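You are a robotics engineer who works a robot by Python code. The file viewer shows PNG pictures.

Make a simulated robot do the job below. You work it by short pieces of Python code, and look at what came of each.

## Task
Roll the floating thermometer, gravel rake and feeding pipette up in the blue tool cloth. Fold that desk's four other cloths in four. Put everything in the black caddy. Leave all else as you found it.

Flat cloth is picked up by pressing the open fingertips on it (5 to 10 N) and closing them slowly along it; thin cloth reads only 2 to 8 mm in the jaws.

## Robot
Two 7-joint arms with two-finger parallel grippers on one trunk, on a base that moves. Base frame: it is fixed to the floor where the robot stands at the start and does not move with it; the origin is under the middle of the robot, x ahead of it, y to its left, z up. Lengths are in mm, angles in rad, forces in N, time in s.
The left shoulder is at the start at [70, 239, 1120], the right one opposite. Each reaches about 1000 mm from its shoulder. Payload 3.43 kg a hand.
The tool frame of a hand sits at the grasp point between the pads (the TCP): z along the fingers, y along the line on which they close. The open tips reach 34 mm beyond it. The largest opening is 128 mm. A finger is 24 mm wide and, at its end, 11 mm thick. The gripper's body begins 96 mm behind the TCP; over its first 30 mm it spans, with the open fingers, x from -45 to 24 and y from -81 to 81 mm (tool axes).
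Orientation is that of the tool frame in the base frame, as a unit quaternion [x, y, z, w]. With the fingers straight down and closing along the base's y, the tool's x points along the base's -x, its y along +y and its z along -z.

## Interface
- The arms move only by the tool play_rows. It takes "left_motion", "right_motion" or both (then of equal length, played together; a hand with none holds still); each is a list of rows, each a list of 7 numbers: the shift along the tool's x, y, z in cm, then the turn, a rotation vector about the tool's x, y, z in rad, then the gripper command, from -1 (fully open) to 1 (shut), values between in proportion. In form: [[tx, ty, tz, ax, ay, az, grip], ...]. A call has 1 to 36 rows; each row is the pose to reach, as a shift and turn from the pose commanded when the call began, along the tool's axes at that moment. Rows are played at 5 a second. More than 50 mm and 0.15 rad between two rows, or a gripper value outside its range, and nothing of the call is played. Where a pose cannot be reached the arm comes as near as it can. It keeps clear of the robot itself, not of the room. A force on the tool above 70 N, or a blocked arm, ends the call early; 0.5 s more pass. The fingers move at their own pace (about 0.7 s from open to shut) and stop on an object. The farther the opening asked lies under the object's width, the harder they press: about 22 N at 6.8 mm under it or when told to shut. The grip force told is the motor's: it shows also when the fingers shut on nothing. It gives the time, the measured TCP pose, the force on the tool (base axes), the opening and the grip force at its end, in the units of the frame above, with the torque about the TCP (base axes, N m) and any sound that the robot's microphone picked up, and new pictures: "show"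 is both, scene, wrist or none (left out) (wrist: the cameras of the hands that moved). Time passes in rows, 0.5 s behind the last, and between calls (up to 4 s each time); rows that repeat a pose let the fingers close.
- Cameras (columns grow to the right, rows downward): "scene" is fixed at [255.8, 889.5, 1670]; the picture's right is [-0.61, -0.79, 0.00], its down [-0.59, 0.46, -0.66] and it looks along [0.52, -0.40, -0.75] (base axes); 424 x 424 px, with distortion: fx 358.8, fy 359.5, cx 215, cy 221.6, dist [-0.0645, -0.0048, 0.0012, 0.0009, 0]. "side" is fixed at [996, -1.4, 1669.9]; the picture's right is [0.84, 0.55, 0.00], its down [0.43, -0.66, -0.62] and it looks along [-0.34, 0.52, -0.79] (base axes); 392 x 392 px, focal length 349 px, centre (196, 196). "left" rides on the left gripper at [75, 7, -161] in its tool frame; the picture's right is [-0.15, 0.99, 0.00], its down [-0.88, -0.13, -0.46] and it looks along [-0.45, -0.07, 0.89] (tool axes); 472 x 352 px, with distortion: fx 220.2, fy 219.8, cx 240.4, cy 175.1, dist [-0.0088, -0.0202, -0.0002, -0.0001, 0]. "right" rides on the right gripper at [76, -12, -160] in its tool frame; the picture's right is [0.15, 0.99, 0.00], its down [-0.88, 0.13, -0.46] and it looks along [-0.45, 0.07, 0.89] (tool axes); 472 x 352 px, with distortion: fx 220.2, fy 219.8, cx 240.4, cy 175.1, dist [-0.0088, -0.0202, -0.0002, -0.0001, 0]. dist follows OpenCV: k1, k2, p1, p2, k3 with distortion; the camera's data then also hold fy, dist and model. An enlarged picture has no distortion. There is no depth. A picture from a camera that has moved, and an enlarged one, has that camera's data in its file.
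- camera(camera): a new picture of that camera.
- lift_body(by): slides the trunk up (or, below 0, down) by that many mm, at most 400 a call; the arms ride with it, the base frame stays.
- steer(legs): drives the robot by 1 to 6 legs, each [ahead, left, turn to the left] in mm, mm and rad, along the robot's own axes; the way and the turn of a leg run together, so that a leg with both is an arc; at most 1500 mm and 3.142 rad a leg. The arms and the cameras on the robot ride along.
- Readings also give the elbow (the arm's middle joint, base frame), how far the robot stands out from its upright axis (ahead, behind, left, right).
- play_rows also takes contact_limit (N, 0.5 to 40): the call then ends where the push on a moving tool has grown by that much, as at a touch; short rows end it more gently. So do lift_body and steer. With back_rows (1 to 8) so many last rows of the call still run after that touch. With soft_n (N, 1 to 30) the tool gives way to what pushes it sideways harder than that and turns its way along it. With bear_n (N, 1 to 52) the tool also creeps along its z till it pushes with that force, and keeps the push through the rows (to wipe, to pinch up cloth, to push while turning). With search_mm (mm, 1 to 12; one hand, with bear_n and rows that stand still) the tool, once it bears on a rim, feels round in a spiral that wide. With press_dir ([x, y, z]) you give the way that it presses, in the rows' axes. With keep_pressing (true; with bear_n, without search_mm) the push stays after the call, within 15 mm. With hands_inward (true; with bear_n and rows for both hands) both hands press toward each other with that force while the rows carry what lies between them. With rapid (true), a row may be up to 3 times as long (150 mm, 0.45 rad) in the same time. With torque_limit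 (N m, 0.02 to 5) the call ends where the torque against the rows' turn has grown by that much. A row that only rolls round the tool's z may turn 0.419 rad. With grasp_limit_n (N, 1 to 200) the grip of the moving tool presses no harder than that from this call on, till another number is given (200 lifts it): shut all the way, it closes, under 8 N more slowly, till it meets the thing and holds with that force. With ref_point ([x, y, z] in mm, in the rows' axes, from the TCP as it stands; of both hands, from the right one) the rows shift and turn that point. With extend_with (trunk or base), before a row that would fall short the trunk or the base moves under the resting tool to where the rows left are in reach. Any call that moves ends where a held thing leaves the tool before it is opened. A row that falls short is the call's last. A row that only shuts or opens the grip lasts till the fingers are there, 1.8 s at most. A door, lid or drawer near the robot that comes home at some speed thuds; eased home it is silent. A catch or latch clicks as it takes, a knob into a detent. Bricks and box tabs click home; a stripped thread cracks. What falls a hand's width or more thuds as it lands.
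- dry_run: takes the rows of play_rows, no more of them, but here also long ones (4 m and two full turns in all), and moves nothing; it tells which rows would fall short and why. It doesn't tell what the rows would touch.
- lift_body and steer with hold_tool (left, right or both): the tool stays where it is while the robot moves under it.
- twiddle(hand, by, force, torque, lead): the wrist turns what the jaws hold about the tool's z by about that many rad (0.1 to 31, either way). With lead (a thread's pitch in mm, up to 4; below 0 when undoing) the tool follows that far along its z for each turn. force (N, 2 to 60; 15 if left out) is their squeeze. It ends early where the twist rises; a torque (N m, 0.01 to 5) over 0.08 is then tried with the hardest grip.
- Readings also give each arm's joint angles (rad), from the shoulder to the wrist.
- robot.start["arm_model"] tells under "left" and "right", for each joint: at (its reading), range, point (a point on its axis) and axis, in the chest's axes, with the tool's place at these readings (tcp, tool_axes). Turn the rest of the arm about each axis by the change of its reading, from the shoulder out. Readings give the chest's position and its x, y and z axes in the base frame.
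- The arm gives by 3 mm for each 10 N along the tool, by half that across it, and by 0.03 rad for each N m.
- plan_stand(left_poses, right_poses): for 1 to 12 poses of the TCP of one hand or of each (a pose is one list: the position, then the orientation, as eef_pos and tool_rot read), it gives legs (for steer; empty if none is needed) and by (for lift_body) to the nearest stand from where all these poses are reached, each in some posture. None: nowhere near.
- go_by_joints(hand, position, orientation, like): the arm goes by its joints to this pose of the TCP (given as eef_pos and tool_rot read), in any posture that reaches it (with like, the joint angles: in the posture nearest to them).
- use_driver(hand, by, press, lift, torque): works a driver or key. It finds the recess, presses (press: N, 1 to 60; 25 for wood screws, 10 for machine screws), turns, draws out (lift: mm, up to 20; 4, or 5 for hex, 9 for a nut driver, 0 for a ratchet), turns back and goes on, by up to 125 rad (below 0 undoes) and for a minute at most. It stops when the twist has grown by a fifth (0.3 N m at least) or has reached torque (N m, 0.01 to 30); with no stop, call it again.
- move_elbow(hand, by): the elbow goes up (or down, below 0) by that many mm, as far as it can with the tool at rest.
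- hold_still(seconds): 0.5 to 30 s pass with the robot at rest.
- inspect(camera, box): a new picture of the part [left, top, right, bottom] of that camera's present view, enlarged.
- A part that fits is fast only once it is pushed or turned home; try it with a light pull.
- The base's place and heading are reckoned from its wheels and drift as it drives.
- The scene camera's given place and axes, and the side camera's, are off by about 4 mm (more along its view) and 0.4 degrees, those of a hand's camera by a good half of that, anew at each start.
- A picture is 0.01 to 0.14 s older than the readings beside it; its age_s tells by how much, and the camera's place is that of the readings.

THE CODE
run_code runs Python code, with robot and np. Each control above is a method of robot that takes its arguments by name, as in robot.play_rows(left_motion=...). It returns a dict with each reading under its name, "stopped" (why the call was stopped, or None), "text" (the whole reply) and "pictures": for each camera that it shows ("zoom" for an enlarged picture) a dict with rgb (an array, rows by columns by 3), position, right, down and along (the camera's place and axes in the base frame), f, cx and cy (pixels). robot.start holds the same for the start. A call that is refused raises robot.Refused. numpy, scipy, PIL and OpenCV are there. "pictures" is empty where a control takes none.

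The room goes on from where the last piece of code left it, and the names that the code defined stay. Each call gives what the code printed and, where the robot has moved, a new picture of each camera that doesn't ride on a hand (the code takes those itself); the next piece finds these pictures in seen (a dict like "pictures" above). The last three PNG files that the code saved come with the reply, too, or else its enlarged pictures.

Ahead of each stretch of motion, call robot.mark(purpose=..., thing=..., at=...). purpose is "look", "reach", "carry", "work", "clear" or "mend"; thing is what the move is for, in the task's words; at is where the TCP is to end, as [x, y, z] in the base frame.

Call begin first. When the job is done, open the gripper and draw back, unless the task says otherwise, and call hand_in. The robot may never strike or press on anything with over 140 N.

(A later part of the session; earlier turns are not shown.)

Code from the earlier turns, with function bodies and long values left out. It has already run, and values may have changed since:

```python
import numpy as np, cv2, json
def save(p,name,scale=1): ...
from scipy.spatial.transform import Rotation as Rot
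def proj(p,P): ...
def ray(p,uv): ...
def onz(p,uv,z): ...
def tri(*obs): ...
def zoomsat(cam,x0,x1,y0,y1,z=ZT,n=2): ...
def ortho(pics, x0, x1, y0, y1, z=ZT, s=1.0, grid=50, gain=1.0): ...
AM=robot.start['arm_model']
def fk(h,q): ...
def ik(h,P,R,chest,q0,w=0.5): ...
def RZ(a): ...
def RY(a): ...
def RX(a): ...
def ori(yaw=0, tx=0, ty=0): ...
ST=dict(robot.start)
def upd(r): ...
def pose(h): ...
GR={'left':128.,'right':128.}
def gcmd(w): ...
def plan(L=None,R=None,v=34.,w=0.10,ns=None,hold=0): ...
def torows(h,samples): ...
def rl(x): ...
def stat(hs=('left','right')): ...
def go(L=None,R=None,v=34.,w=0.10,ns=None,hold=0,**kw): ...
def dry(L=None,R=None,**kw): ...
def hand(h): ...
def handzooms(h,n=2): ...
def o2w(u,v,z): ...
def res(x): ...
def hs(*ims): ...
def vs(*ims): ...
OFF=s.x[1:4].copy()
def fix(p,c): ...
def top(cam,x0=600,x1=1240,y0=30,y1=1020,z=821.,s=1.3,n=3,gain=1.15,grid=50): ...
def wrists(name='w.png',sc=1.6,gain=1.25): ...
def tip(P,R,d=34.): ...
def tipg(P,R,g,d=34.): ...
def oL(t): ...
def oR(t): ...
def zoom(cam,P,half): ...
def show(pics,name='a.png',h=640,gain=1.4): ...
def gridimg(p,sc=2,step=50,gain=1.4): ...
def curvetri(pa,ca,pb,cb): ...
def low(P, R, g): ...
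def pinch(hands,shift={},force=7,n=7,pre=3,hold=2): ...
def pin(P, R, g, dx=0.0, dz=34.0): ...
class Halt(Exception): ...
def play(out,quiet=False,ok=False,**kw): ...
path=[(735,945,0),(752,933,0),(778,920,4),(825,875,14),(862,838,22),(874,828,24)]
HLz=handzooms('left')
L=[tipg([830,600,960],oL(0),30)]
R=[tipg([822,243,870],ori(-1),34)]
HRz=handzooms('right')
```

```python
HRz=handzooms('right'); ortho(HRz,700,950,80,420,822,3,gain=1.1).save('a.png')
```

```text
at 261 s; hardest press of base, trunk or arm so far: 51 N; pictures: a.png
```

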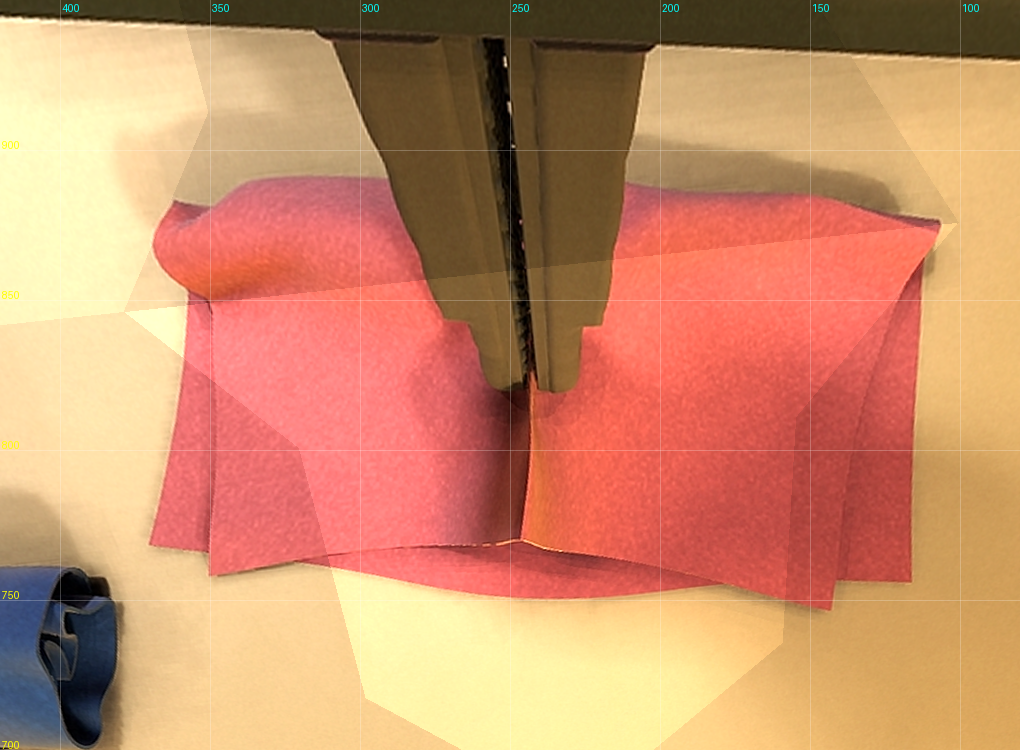

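```python
robot.mark(purpose='mend',thing='pink cloth, upper layer',at=[821,243,858])
r=go(R=[tipg([822,243,823.5],ori(-2.4),0)],v=8,quiet=True)
p,R_=pose('right')
out={'right':[(p,R_,0.)]*2+[(p,R_,54*(i+1)/7) for i in range(7)]+[(p,R_,54.)]}
r=play(out,bear_n=3)
r=go(R=[tipg([822,243,875],ori(-2.4),54)],v=18,quiet=True)
HRz=handzooms('right'); ortho(HRz,700,950,80,420,822,3,gain=1.1).save('a.png')
show([zoom('side',[820,240,825],60),zoom('scene',[820,240,825],45)],'b.png',640,gain=1.2)
```

```text
right pos [822.  243.8 856.2] z [ 0.  0. -1.] F [-1.5, -0.8, 2.4] gap 53.6 gF 0.0 elb [714.0, -23.0, 1276.0] q [ 1.44  0.69 -2.1   1.87  1.25 -1.03  1.36]
at 268 s; hardest press of base, trunk or arm so far: 51 N; pictures: scene, side, a.png, b.png
```

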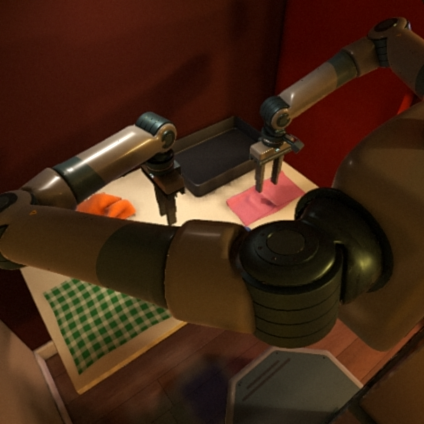

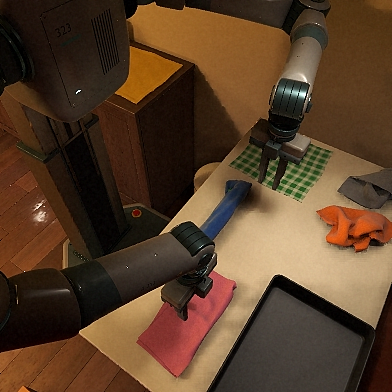

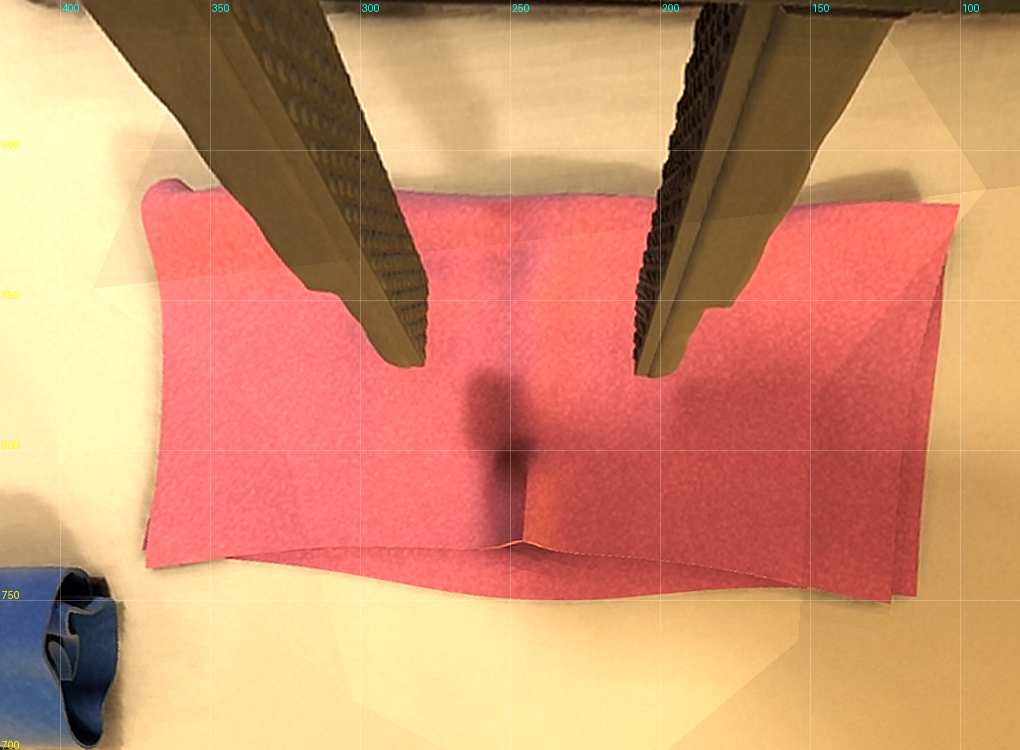

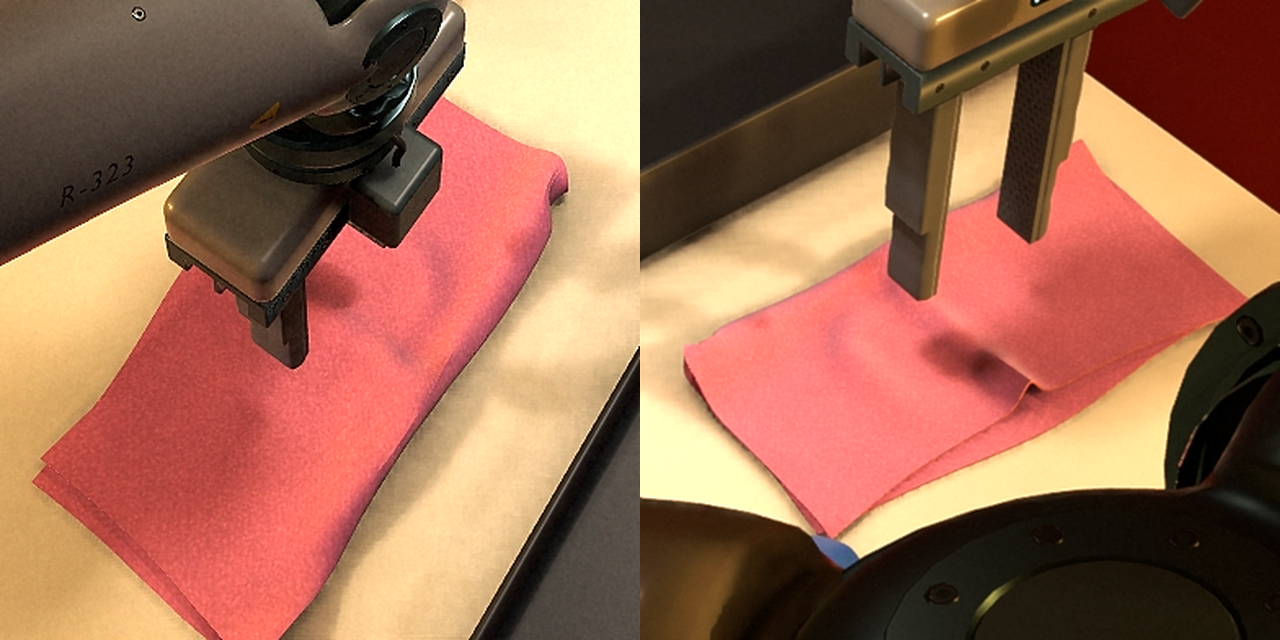

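```python
robot.mark(purpose='reach',thing='pink cloth, right end of the strip',at=[818,125,857])
r=upd(robot.lift_body(by=100)); stat()
def lean(R,d,deg):
    d=np.array(d,float); d/=np.linalg.norm(d); ax=np.cross([0,0,1.],d)
    return Rot.from_rotvec(ax*np.radians(deg)).as_matrix()@R
def scoop_pose(E,inw,R,w,z=826.,out=3.,t=3.):
    inw=np.array([inw[0],inw[1],0.]); inw/=np.linalg.norm(inw)
    c=np.array([E[0],E[1],z])+inw*(w/2-out); return tipg(c,lean(R,-inw,t),w)
def scoop(h,inw,force=7,n=8,t2=3.,pre=3):
    inw=np.array([inw[0],inw[1],0.]); inw/=np.linalg.norm(inw)
    p,R=pose(h); g=GR[h]; c=p+34*R[:,2]; s_=[(p,R,g)]*pre
    for i in range(n):
        f=(i+1)/n; Rn=lean(R,-inw,t2*f*f); s_.append((c+inw*(g/2-2)*f-34*Rn[:,2],Rn,g*(1-f)))
    s_+=[s_[-1]]*3
    return play({h:s_},bear_n=force)
inw=(0.07,1)
a=scoop_pose((818,109.5),inw,ori(-4),38,z=870); b=scoop_pose((818,109.5),inw,ori(-4),38,z=826)
r=go(R=[a],v=30)
HRz=handzooms('right'); ortho(HRz,700,950,60,260,822,3,gain=1.1).save('a.png')
```

```text
left pos [ 830.2  601.2 1091.8] z [-0. -0. -1.] F [0.1, 0.2, -0.5] gap 29.1 gF 0.1 elb [719.0, 923.0, 1351.0] q [ 1.34  0.6  -1.56  1.96  1.34 -1.53 -0.25]
right pos [ 822.7  242.9 1006.2] z [-0. -0. -1.] F [-1.9, -1.1, -1.5] gap 54.2 gF 0.0 elb [711.0, -33.0, 1407.0] q [ 1.53  0.72 -2.08  1.95  1.32 -1.1   1.35]
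right pos [817.5 122.7 904.6] z [ 0.01  0.06 -1.  ] F [-2.3, -1.1, -0.8] gap 38.1 gF 0.1 elb [650.0, -91.0, 1361.0] q [ 1.36  0.9  -2.13  1.75  1.28 -0.84  1.08]
at 271 s; hardest press of base, trunk or arm so far: 51 N; pictures: scene, side, a.png
```

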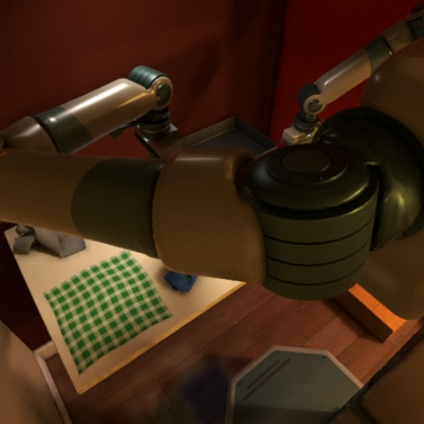

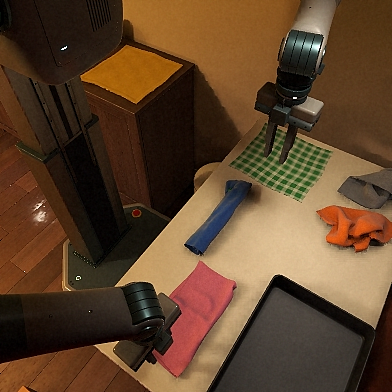

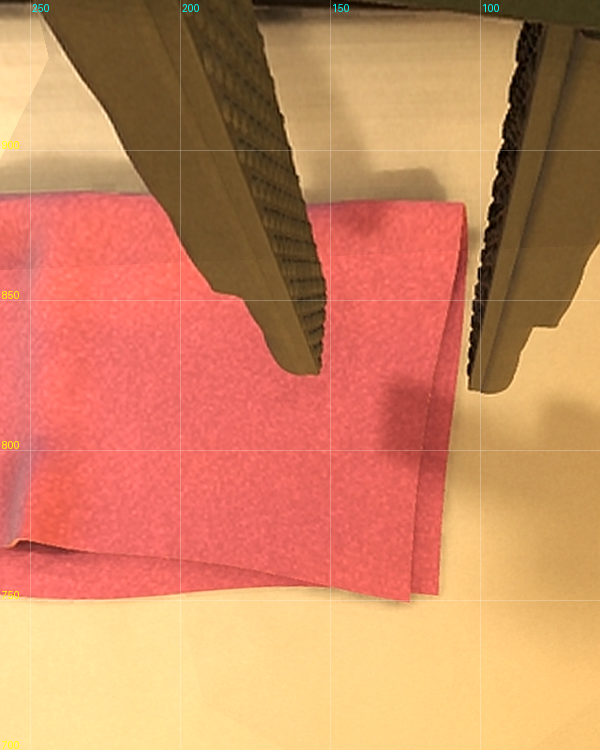

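```python
r=go(R=[scoop_pose((818,109.5),inw,ori(-4),38,z=824.5)],v=16)
r=scoop('right',inw)
p,R_=pose('right'); c=p+34*R_[:,2]; print(c)
robot.mark(purpose='work',thing='pink cloth, fold in four',at=[828,345,865])
r=go(R=[tipg(c+[0,0,3],R_,0),tipg(c+[1,12,38],ori(-4),0)],ns=[2,3])
show([zoom('side',[820,170,840],50),zoom('right',[818,150,850],90)],'b.png',600,gain=1.2)
```

```text
right pos [819.1 124.  858.7] z [-0.    0.05 -1.  ] F [-2.0, -1.3, -0.6] gap 38.1 gF 0.1 elb [661.0, -72.0, 1335.0] q [ 1.28  0.84 -2.14  1.64  1.27 -0.78  1.05]
right pos [820.9 139.  855.4] z [ 0.01  0.1  -0.99] F [-2.4, -3.9, 6.3] gap 4.7 gF 5.7 elb [660.0, -70.0, 1328.0] q [ 1.26  0.84 -2.12  1.63  1.3  -0.74  1.02]
[821.151 142.39  821.57 ]
right pos [821.8 154.6 890.5] z [ 0.  0. -1.] F [-1.5, -1.3, -1.3] gap 3.7 gF 4.3 elb [674.0, -62.0, 1346.0] q [ 1.33  0.81 -2.12  1.73  1.22 -0.9   1.18]
at 277 s; hardest press of base, trunk or arm so far: 51 N; pictures: scene, side, b.png
```

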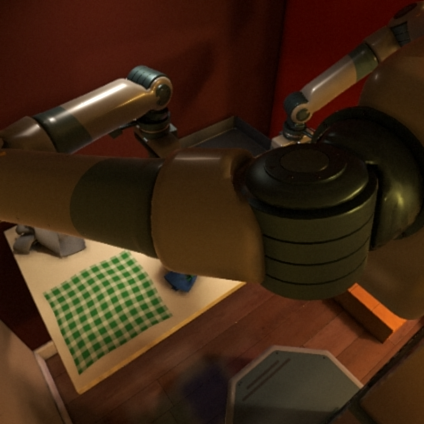

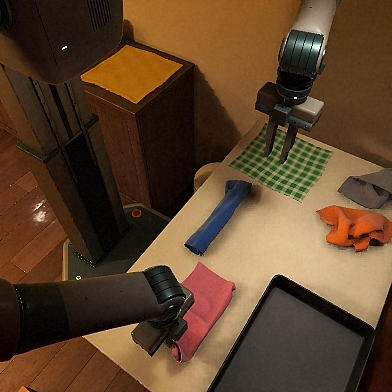

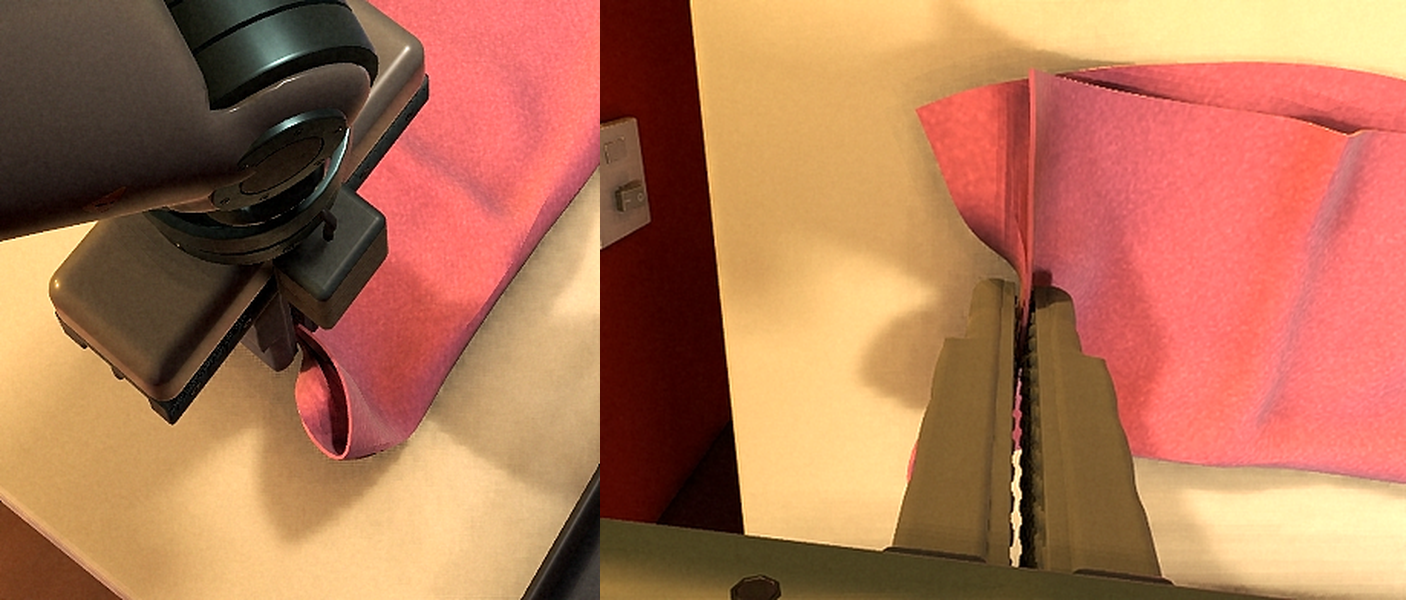

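```python
R=[tipg([823,192,898],ori(-3,0,8),0),tipg([825,243,912],ori(-2,0,22),0),tipg([827,296,893],ori(-1,0,38),0),tipg([828,332,850],ori(0,0,48),0)]
dry(R=R,v=16)
r=go(R=R,v=16)
show([zoom('side',[820,300,840],50),zoom('right',[825,320,840],90)],'b.png',600,gain=1.2)
top('side',700,950,180,420,z=824,s=3,n=2,gain=1.1).save('a.png')
```

```text
dry 17 every row is in reach
right pos [827.9 357.5 872.9] z [-0.   -0.74 -0.67] F [-1.9, -0.4, -2.8] gap 3.7 gF 4.1 elb [753.0, 293.0, 1261.0] q [ 1.19 -0.09 -2.26  1.12  1.33 -1.67  1.46]
at 282 s; hardest press of base, trunk or arm so far: 51 N; pictures: scene, side, b.png, a.png
```

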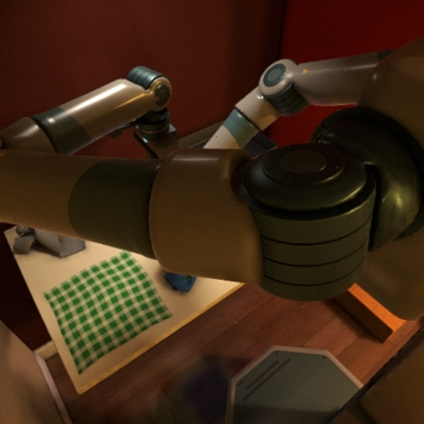

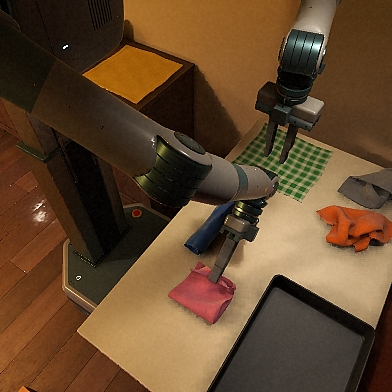

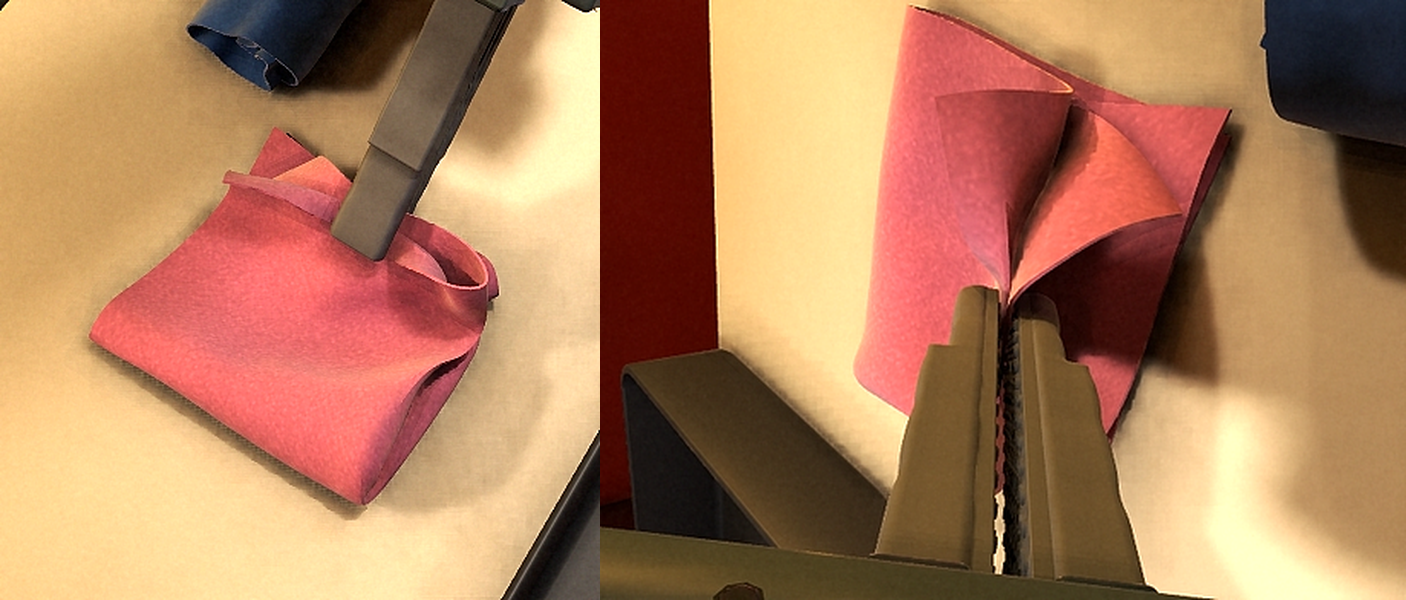

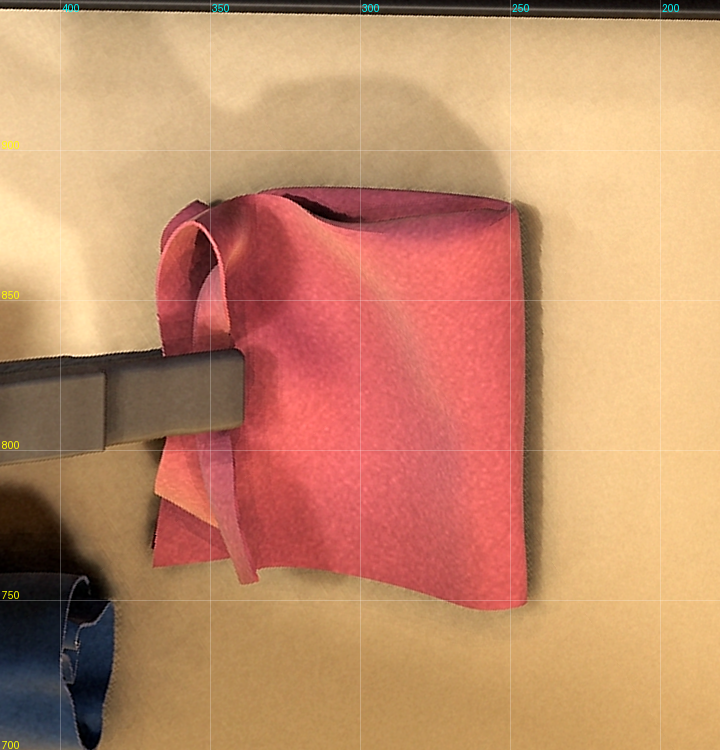

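```python
R=[tipg([828,337,838],ori(0,0,50),0),tipg([828,335,842],ori(0,0,50),14),tipg([828,372,860],ori(0,0,45),16),tipg([828,375,885],ori(0,0,25),16)]
r=go(R=R,ns=[2,2,4,4])
show([zoom('side',[820,300,830],40),zoom('right',[825,310,830],80)],'b.png',600,gain=1.2)
top('side',700,950,180,420,z=824,s=3,n=2,gain=1.1).save('a.png')
```

```text
> right hand out of reach, approached as far as the arm can: row 7 (row 7: the arm would meet the other arm; short by 7.0 mm and 0.017 rad)
right pos [829.  384.1 874.7] z [-0.   -0.74 -0.67] F [-1.9, -0.7, -2.7] gap 14.6 gF 0.2 elb [747.0, 313.0, 1256.0] q [ 1.17 -0.13 -2.23  1.06  1.33 -1.69  1.43]
Traceback (most recent call last):
  File "code79", line 3, in <module>
    r=go(R=R,ns=[2,2,4,4])
  File "code7", line 55, in go
    def go(L=None,R=None,v=34.,w=0.10,ns=None,hold=0,**kw): return play(plan(L,R,v,w,ns,hold),**kw)
                                                                   ~~~~^^^^^^^^^^^^^^^^^^^^^^^^^^^^
  File "code71", line 16, in play
    raise Halt()
Halt
at 284 s; hardest press of base, trunk or arm so far: 51 N; pictures: scene, side
```

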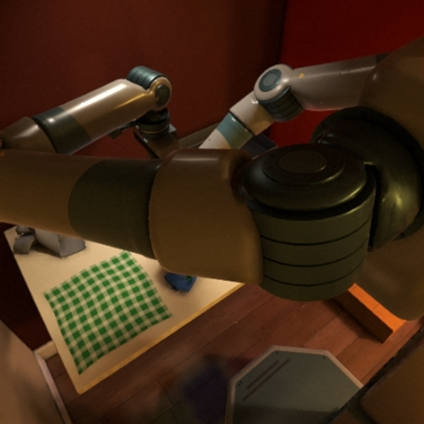

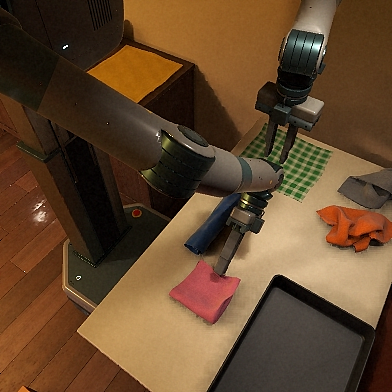

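```python
robot.mark(purpose='clear',thing='pink cloth',at=[828,390,915])
r=go([tipg([810,740,1000],oL(0),30),tipg([795,840,950],oL(0),30)],[tipg([828,368,858],ori(0,0,42),16),tipg([828,375,890],ori(0,0,20),16)],ns=[4,4])
show([zoom('side',[820,300,830],40),zoom('right',[825,310,830],80)],'b.png',600,gain=1.2)
top('side',700,950,180,420,z=824,s=3,n=2,gain=1.1).save('a.png')
```

```text
left pos [795.4 837.5 984.4] z [ 0.  0. -1.] F [-0.3, -0.5, -0.1] gap 29.1 gF 0.1 elb [571.0, 1065.0, 1341.0] q [ 1.16  1.06 -1.64  1.92  1.22 -1.24 -0.69]
right pos [827.7 386.5 921.9] z [ 0.   -0.34 -0.94] F [-1.7, -1.1, -1.6] gap 15.8 gF 0.1 elb [778.0, 178.0, 1318.0] q [ 1.32  0.19 -2.05  1.57  1.27 -1.41  1.53]
at 287 s; hardest press of base, trunk or arm so far: 51 N; pictures: scene, side, b.png, a.png
```

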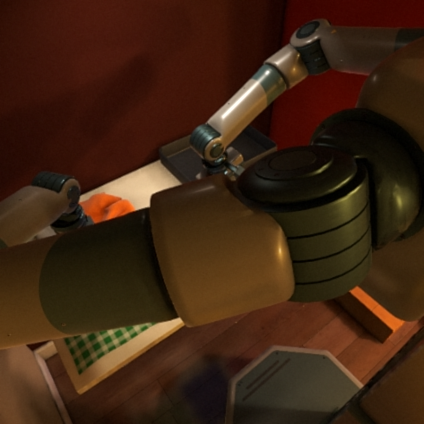

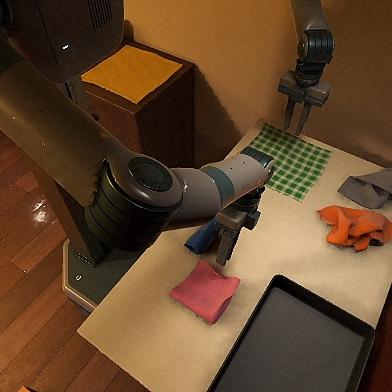

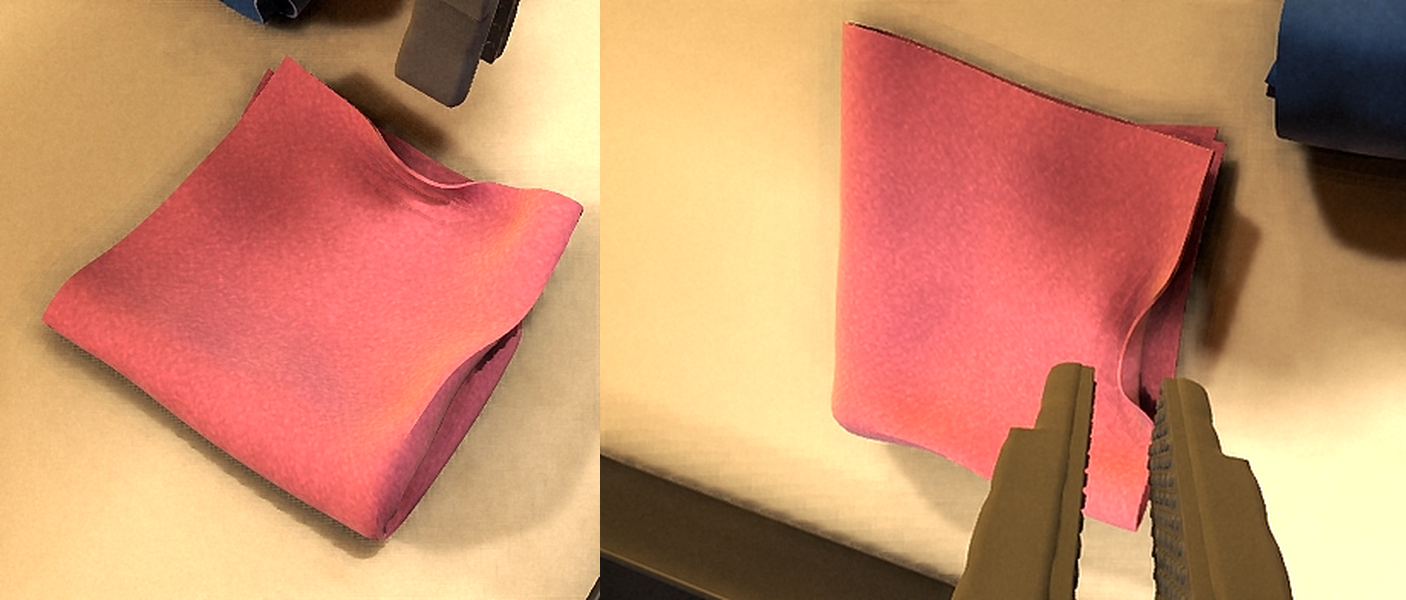

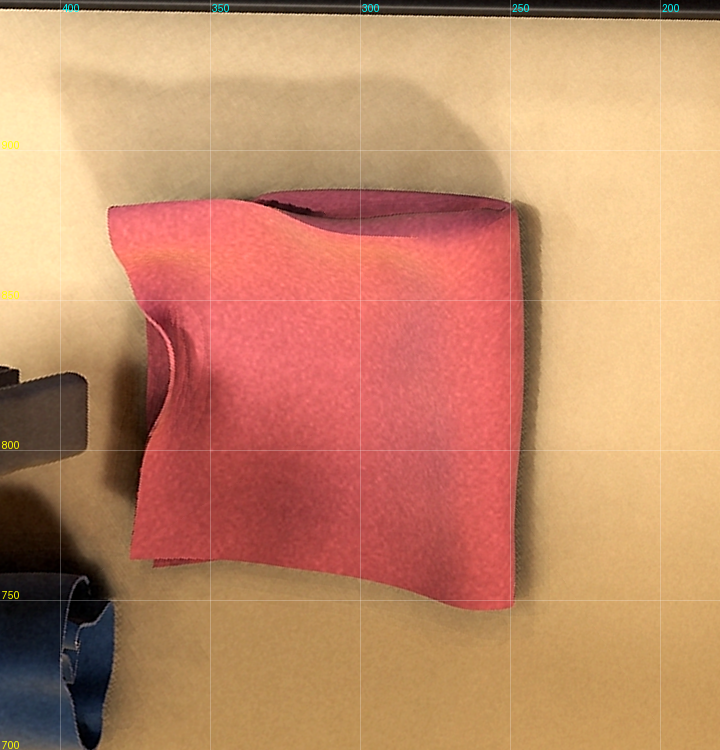

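```python
def elbow_ext(h,P,R):
    ch=np.array(ST['chest position']); A=np.array(ST['chest axes']).T
    S=ch+A@np.array(AM[h]['point'][1]); Wp=np.array(P)-236*R[:,2]; d=Wp-S; D=np.linalg.norm(d); u=d/D
    a=(429.6**2-338.2**2+D*D)/(2*D); rr=np.sqrt(max(0,429.6**2-a*a)); e=np.array([0,1. if h=='left' else -1.,0]); e=e-u*(e@u); e/=np.linalg.norm(e)
    return round(D),np.round(S+a*u+rr*e)
def check(L=None,R=None):
    for h,x in (('left',L),('right',R)):
        for a in x or []:
            if a[0] is not None: print(h,np.round(a[0]),*elbow_ext(h,a[0],a[1]))
robot.mark(purpose='reach',thing='green cloth',at=[790,841,857])
L=[tipg([870,838,980],ori(-130),30),tipg([908,837,980],ori(-182),30)]
R=[tipg([740,600,980],ori(-2),30),tipg([675,847,980],ori(-2),30)]
check(L,R); dry(L,R)
L2=[tipg([870,838,980],ori(-45),30),tipg([908,837,980],ori(-2),30)]; dry(L2,R);
```

```text
left [ 870.  838. 1014.] 558 [ 614. 1038. 1345.]
left [ 908.  837. 1014.] 592 [ 638. 1018. 1343.]
right [ 740.  600. 1014.] 560 [ 752.  262. 1244.]
right [ 675.  847. 1014.] 719 [ 642.  511. 1270.]
dry 18 right hand would fall short: row 14, 15, 16, 17, 18 (row 14: joint 2 at its end (1 is at the shoulder); short by 16.0 mm and 0.0 rad; no clear posture reaches the last pose from here; it does with the base 0.0 mm ahead and 100.0 to the left; it does with the tool turned by [0.384, 0.349, 0.0] rad about the base axes; with extend_with the robot looks for a place from which the rows are in reach)
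dry 17 right hand would fall short: row 14, 15, 16, 17 (row 14: joint 2 at its end (1 is at the shoulder); short by 19.0 mm and 0.0 rad; no clear posture reaches the last pose from here; it does with the base 0.0 mm ahead and 100.0 to the left; it does with the tool turned by [0.384, 0.349, 0.0] rad about the base axes; with extend_with the robot looks for a place from which the rows are in reach)
at 287 s; hardest press of base, trunk or arm so far: 51 N; pictures: scene, side
```

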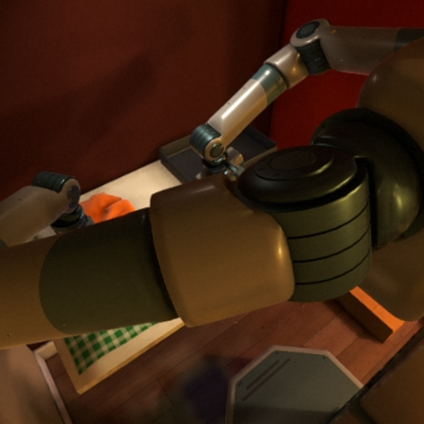

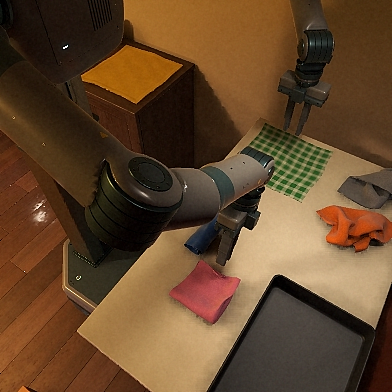

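```python
robot.mark(purpose='reach',thing='green cloth',at=[784,840,857])
r=upd(robot.steer(legs=[[22,-39,0.245]],hold_tool='both')); print(r['stopped'],r['robot x, y, heading'],r['stands out']); stat()
YW=-1.6
L=[tipg([788,957,870],oL(0),30)]; R=[tipg([782,720,870],oR(0),30)]
path=[(784,825,0),(700,965,0),(730,930,0),(790,865,8),(835,828,12)]
L2=[tipg([x+3,950,z],oL(t),0) for x,z,t in path]; R2=[tipg([x-3,713,z],oR(t),0) for x,z,t in path]
check(L+L2,R+R2); dry(L+L2,R+R2);
```

```text
None [319.8, 426.3, 0.254] [630.0, 300.0, 610.0, 460.0]
left pos [796.1 837.9 984.4] z [ 0.  0. -1.] F [0.1, 0.1, -0.4] gap 29.1 gF 0.0 elb [536.0, 1035.0, 1321.0] q [ 1.2   0.83 -1.63  1.79  1.23 -1.3  -0.83]
right pos [826.7 386.7 922.3] z [ 0.01 -0.34 -0.94] F [-1.9, -1.2, -1.9] gap 15.8 gF 0.1 elb [862.0, 179.0, 1322.0] q [ 1.32  0.4  -2.08  1.79  1.24 -1.4   1.8 ]
left [788. 957. 904.] 614 [ 515. 1046. 1318.]
left [787. 950. 859.] 633 [ 525. 1031. 1292.]
left [703. 950. 999.] 505 [ 433. 1090. 1383.]
left [733. 950. 964.] 542 [ 464. 1078. 1360.]
left [798. 950. 899.] 646 [ 549. 1022. 1305.]
left [845. 950. 861.] 715 [ 606.  960. 1269.]
right [782. 720. 904.] 673 [ 745.  386. 1174.]
right [781. 713. 859.] 689 [ 725.  384. 1153.]
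right [697. 713. 999.] 592 [ 756.  384. 1186.]
right [727. 713. 964.] 617 [ 753.  377. 1177.]
right [792. 713. 899.] 693 [ 757.  385. 1188.]
right [839. 713. 861.] 746 [ 745.  427. 1206.]
dry 32 every row is in reach
at 290 s; hardest press of base, trunk or arm so far: 51 N; pictures: scene, side
```

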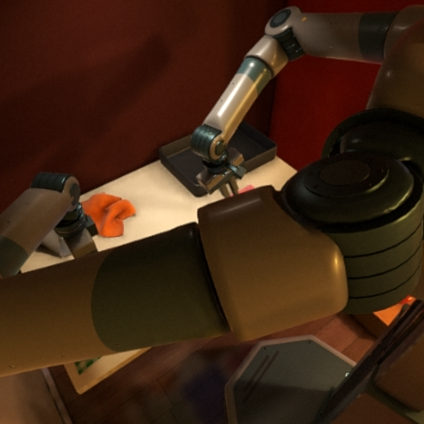

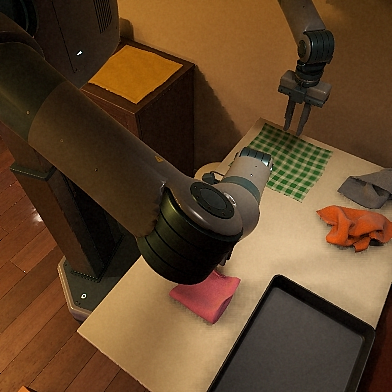

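```python
L=[tipg([790,920,915],oL(0),30),tipg([788,957,865],oL(0),30)]; R=[tipg([800,600,915],ori(60,0,3),30),tipg([782,720,865],oR(0),30)]
r=go(L,R,w=0.11)
HRz=handzooms('right'); HLz=handzooms('left'); hs(ortho(HLz,610,960,830,1010,821,2.8,gain=1.1),ortho(HRz,610,960,650,830,821,2.8,gain=1.1)).save('a.png')
```

```text
left pos [787.7 957.  899.2] z [ 0. -0. -1.] F [0.8, -0.1, 0.2] gap 29.1 gF 0.1 elb [499.0, 1045.0, 1296.0] q [ 1.07  0.89 -1.62  1.48  1.27 -1.11 -1.18]
right pos [782.1 720.1 899.5] z [-0. -0. -1.] F [0.3, -0.3, -1.0] gap 29.8 gF 0.1 elb [800.0, 414.0, 1288.0] q [ 1.23 -0.18 -1.99  1.2   1.37 -1.13  0.2 ]
at 293 s; hardest press of base, trunk or arm so far: 51 N; pictures: scene, side, a.png
```

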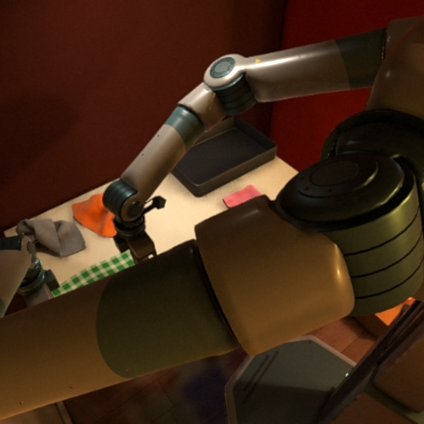

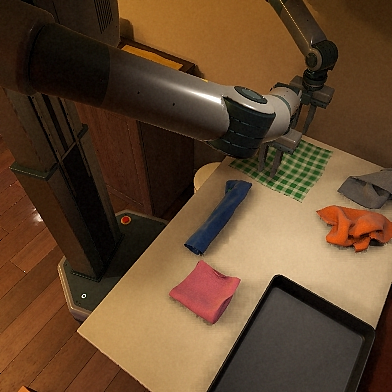

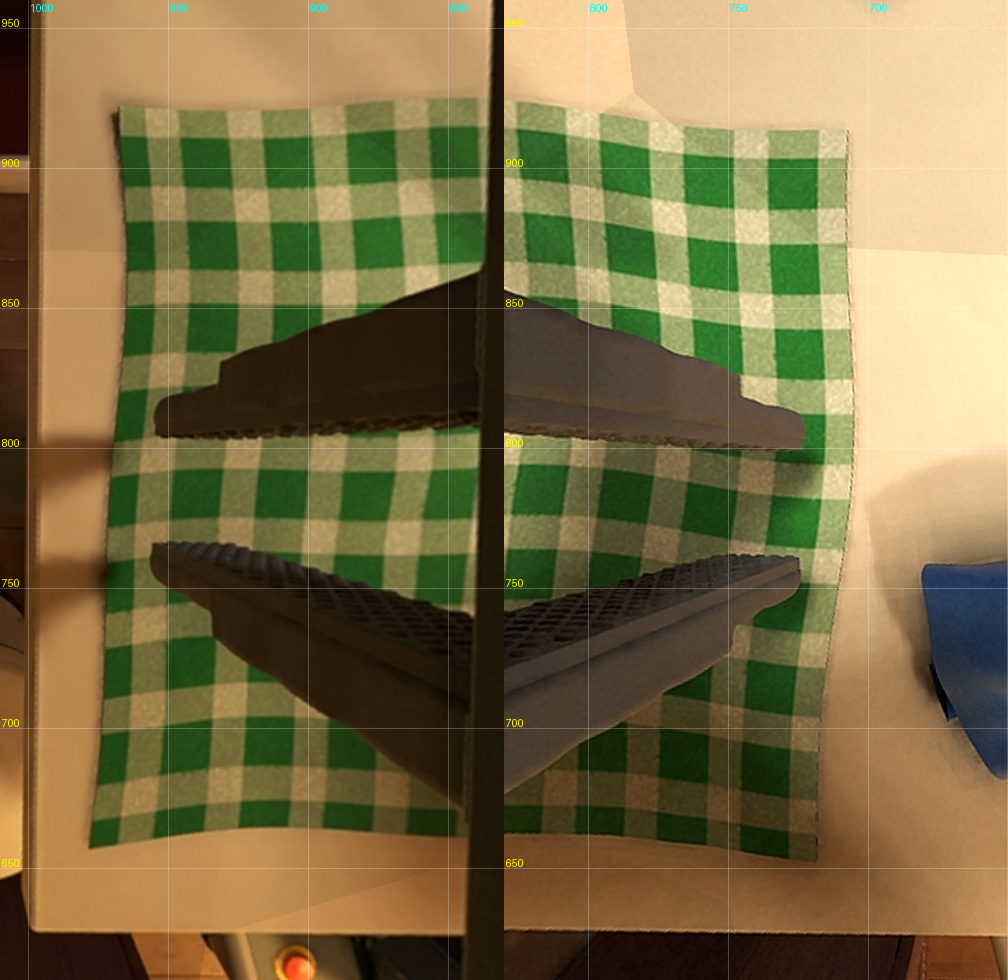

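```python
OFF=OFF+np.array([3,1,0])
r=go([tipg([791,957,824],oL(0),30)],[tipg([784.5,721,824],oR(0),30)],v=14,quiet=True)
r=pinch(['left','right'])
robot.mark(purpose='work',thing='green cloth, fold in half',at=[675,838,862])
path=[(788,860,0),(792,920,0),(815,958,0)]
r=go([tipg([x+3.3,954,z],oL(t),0) for x,z,t in path],[tipg([x-3.3,720,z],oR(t),0) for x,z,t in path],v=16)
wrists()
```

```text
> stopped in row 9 (right hand): the held thing left the tool; the commanded pose is now the measured one
left pos [791.5 958.1 855.8] z [-0. -0. -1.] F [-0.1, -0.8, 1.4] gap 4.0 gF 0.0 elb [512.0, 1030.0, 1275.0] q [ 1.03  0.83 -1.65  1.36  1.28 -1.04 -1.23]
right pos [784.3 722.1 856. ] z [ 0.  0. -1.] F [-0.1, -0.2, 0.4] gap 4.7 gF 0.0 elb [781.0, 423.1, 1260.0] q [ 1.16 -0.21 -2.02  1.07  1.35 -1.08  0.14]
Traceback (most recent call last):
  File "code84", line 4, in <module>
    r=pinch(['left','right'])
  File "code56", line 8, in pinch
    return play(out,bear_n=force,**kw)
  File "code71", line 16, in play
    raise Halt()
Halt
at 299 s; hardest press of base, trunk or arm so far: 51 N; pictures: scene, side
```

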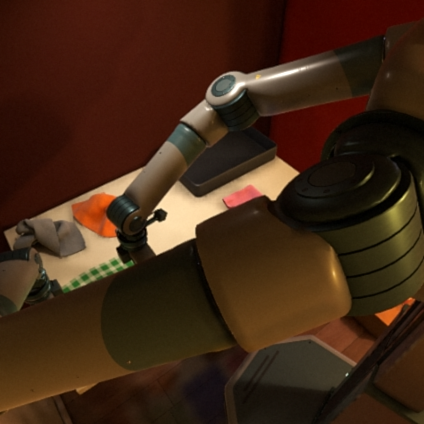

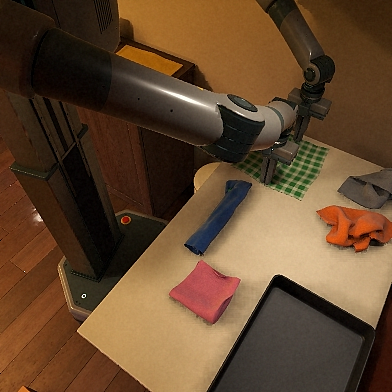

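```python
r=go([(None,None,0)],[(None,None,0)],ns=[1],hold=1,ok=True)
robot.mark(purpose='work',thing='green cloth, fold in half',at=[675,838,862])
path=[(788,858,0)]
r=go([tipg([x+3.3,955,z],oL(t),0) for x,z,t in path],[tipg([x-3.3,721,z],oR(t),0) for x,z,t in path],v=14)
wrists()
```

```text
left pos [791.6 958.5 855.9] z [-0. -0. -1.] F [-0.2, -0.4, 0.6] gap 2.5 gF 21.4 elb [512.0, 1030.0, 1275.0] q [ 1.03  0.83 -1.65  1.36  1.28 -1.04 -1.23]
right pos [783.9 721.9 856.1] z [ 0. -0. -1.] F [0.0, 0.6, -0.3] gap 0.0 gF 16.8 elb [781.0, 423.1, 1260.0] q [ 1.16 -0.21 -2.02  1.07  1.35 -1.08  0.14]
left pos [791.4 954.6 891.6] z [ 0.  0. -1.] F [0.5, 0.6, -0.8] gap 2.5 gF 21.8 elb [504.0, 1042.0, 1293.0] q [ 1.08  0.87 -1.64  1.46  1.27 -1.1  -1.18]
right pos [785.2 720.8 891.1] z [ 0.  0. -1.] F [-0.4, 0.2, -1.1] gap 0.0 gF 16.8 elb [797.0, 415.0, 1282.0] q [ 1.22 -0.18 -1.99  1.17  1.36 -1.12  0.19]
at 301 s; hardest press of base, trunk or arm so far: 51 N; pictures: scene, side, w.png
```

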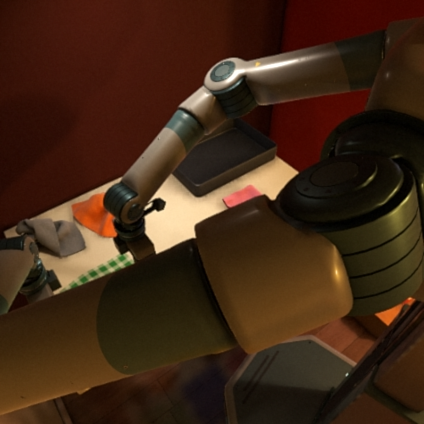

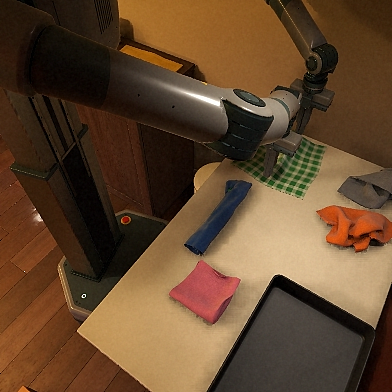

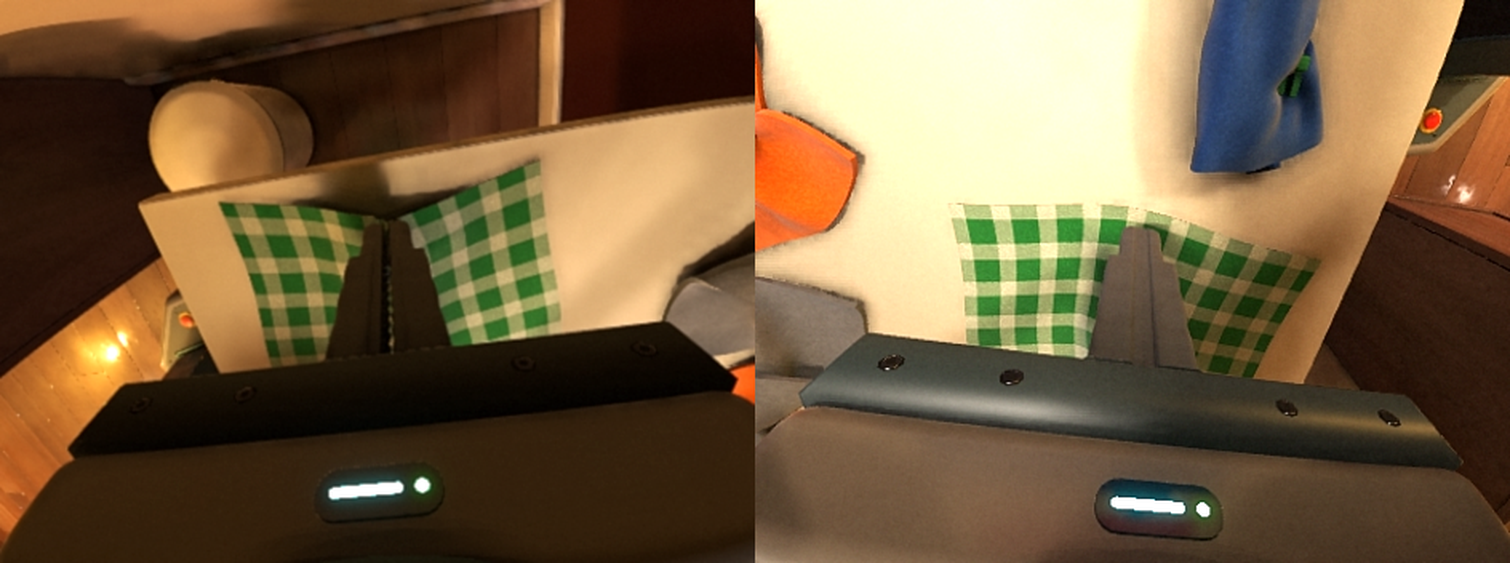

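```python
robot.mark(purpose='mend',thing='green cloth',at=[785,724,857])
r=go(R=[tipg([785,724,850],oR(0),40)],ns=[2],hold=1)
HRz=handzooms('right'); ortho(HRz,610,960,650,860,821,2.8,gain=1.1).save('a.png')
show([zoom('right',[785,725,825],60)],'b.png',600,gain=1.3)
```

```text
right pos [785.3 724.1 884.1] z [-0. -0. -1.] F [-0.3, -0.1, -0.8] gap 40.0 gF 0.0 elb [791.0, 419.0, 1276.0] q [ 1.2  -0.19 -1.99  1.14  1.36 -1.12  0.17]
at 302 s; hardest press of base, trunk or arm so far: 51 N; pictures: scene, side, a.png, b.png
```

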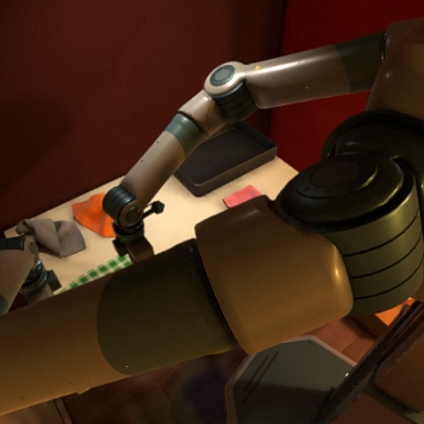

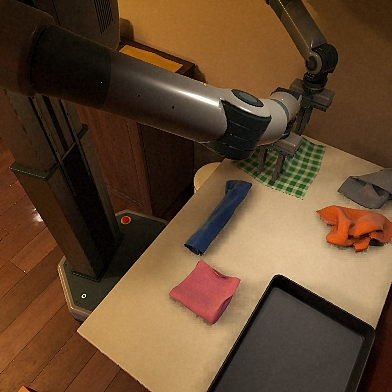

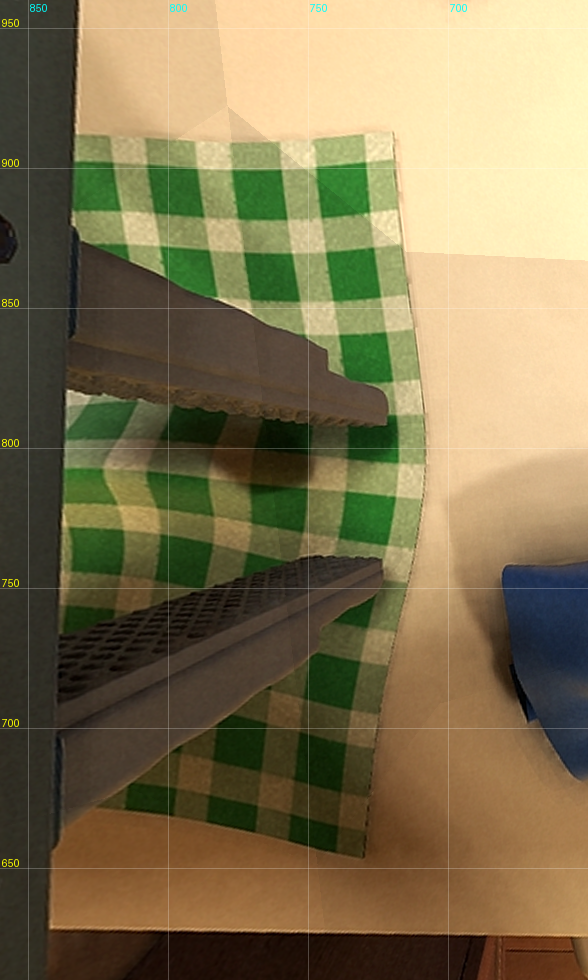

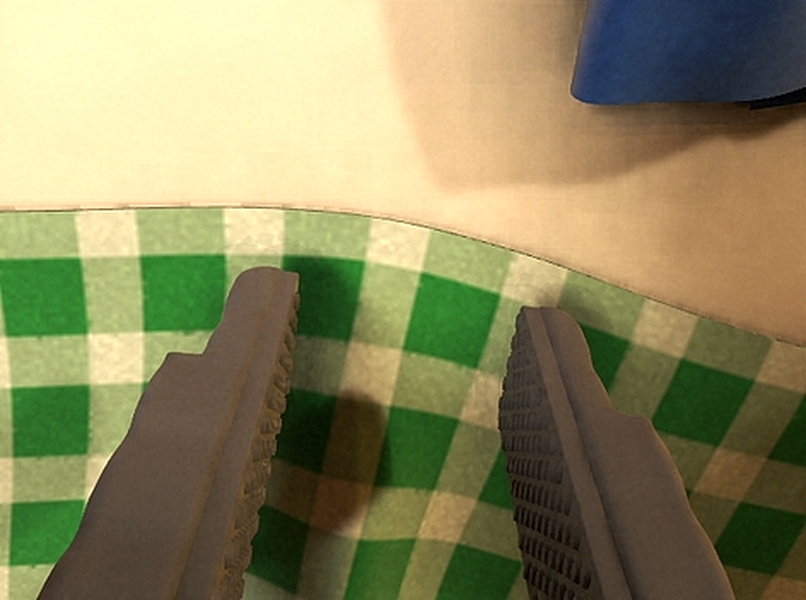

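```python
r=go(R=[tipg([784.5,725,824],oR(0),44)],v=14,quiet=True)
r=pinch(['right'],force=9,n=11)
show([zoom('right',[785,725,825],60)],'b.png',600,gain=1.3)
```

```text
right pos [784.3 726.1 855.6] z [-0.  0. -1.] F [-2.0, -0.2, 9.3] gap 2.8 gF 4.9 elb [777.0, 425.0, 1254.0] q [ 1.14 -0.22 -1.99  1.04  1.34 -1.09  0.12]
at 313 s; hardest press of base, trunk or arm so far: 51 N; pictures: scene, side, b.png
```

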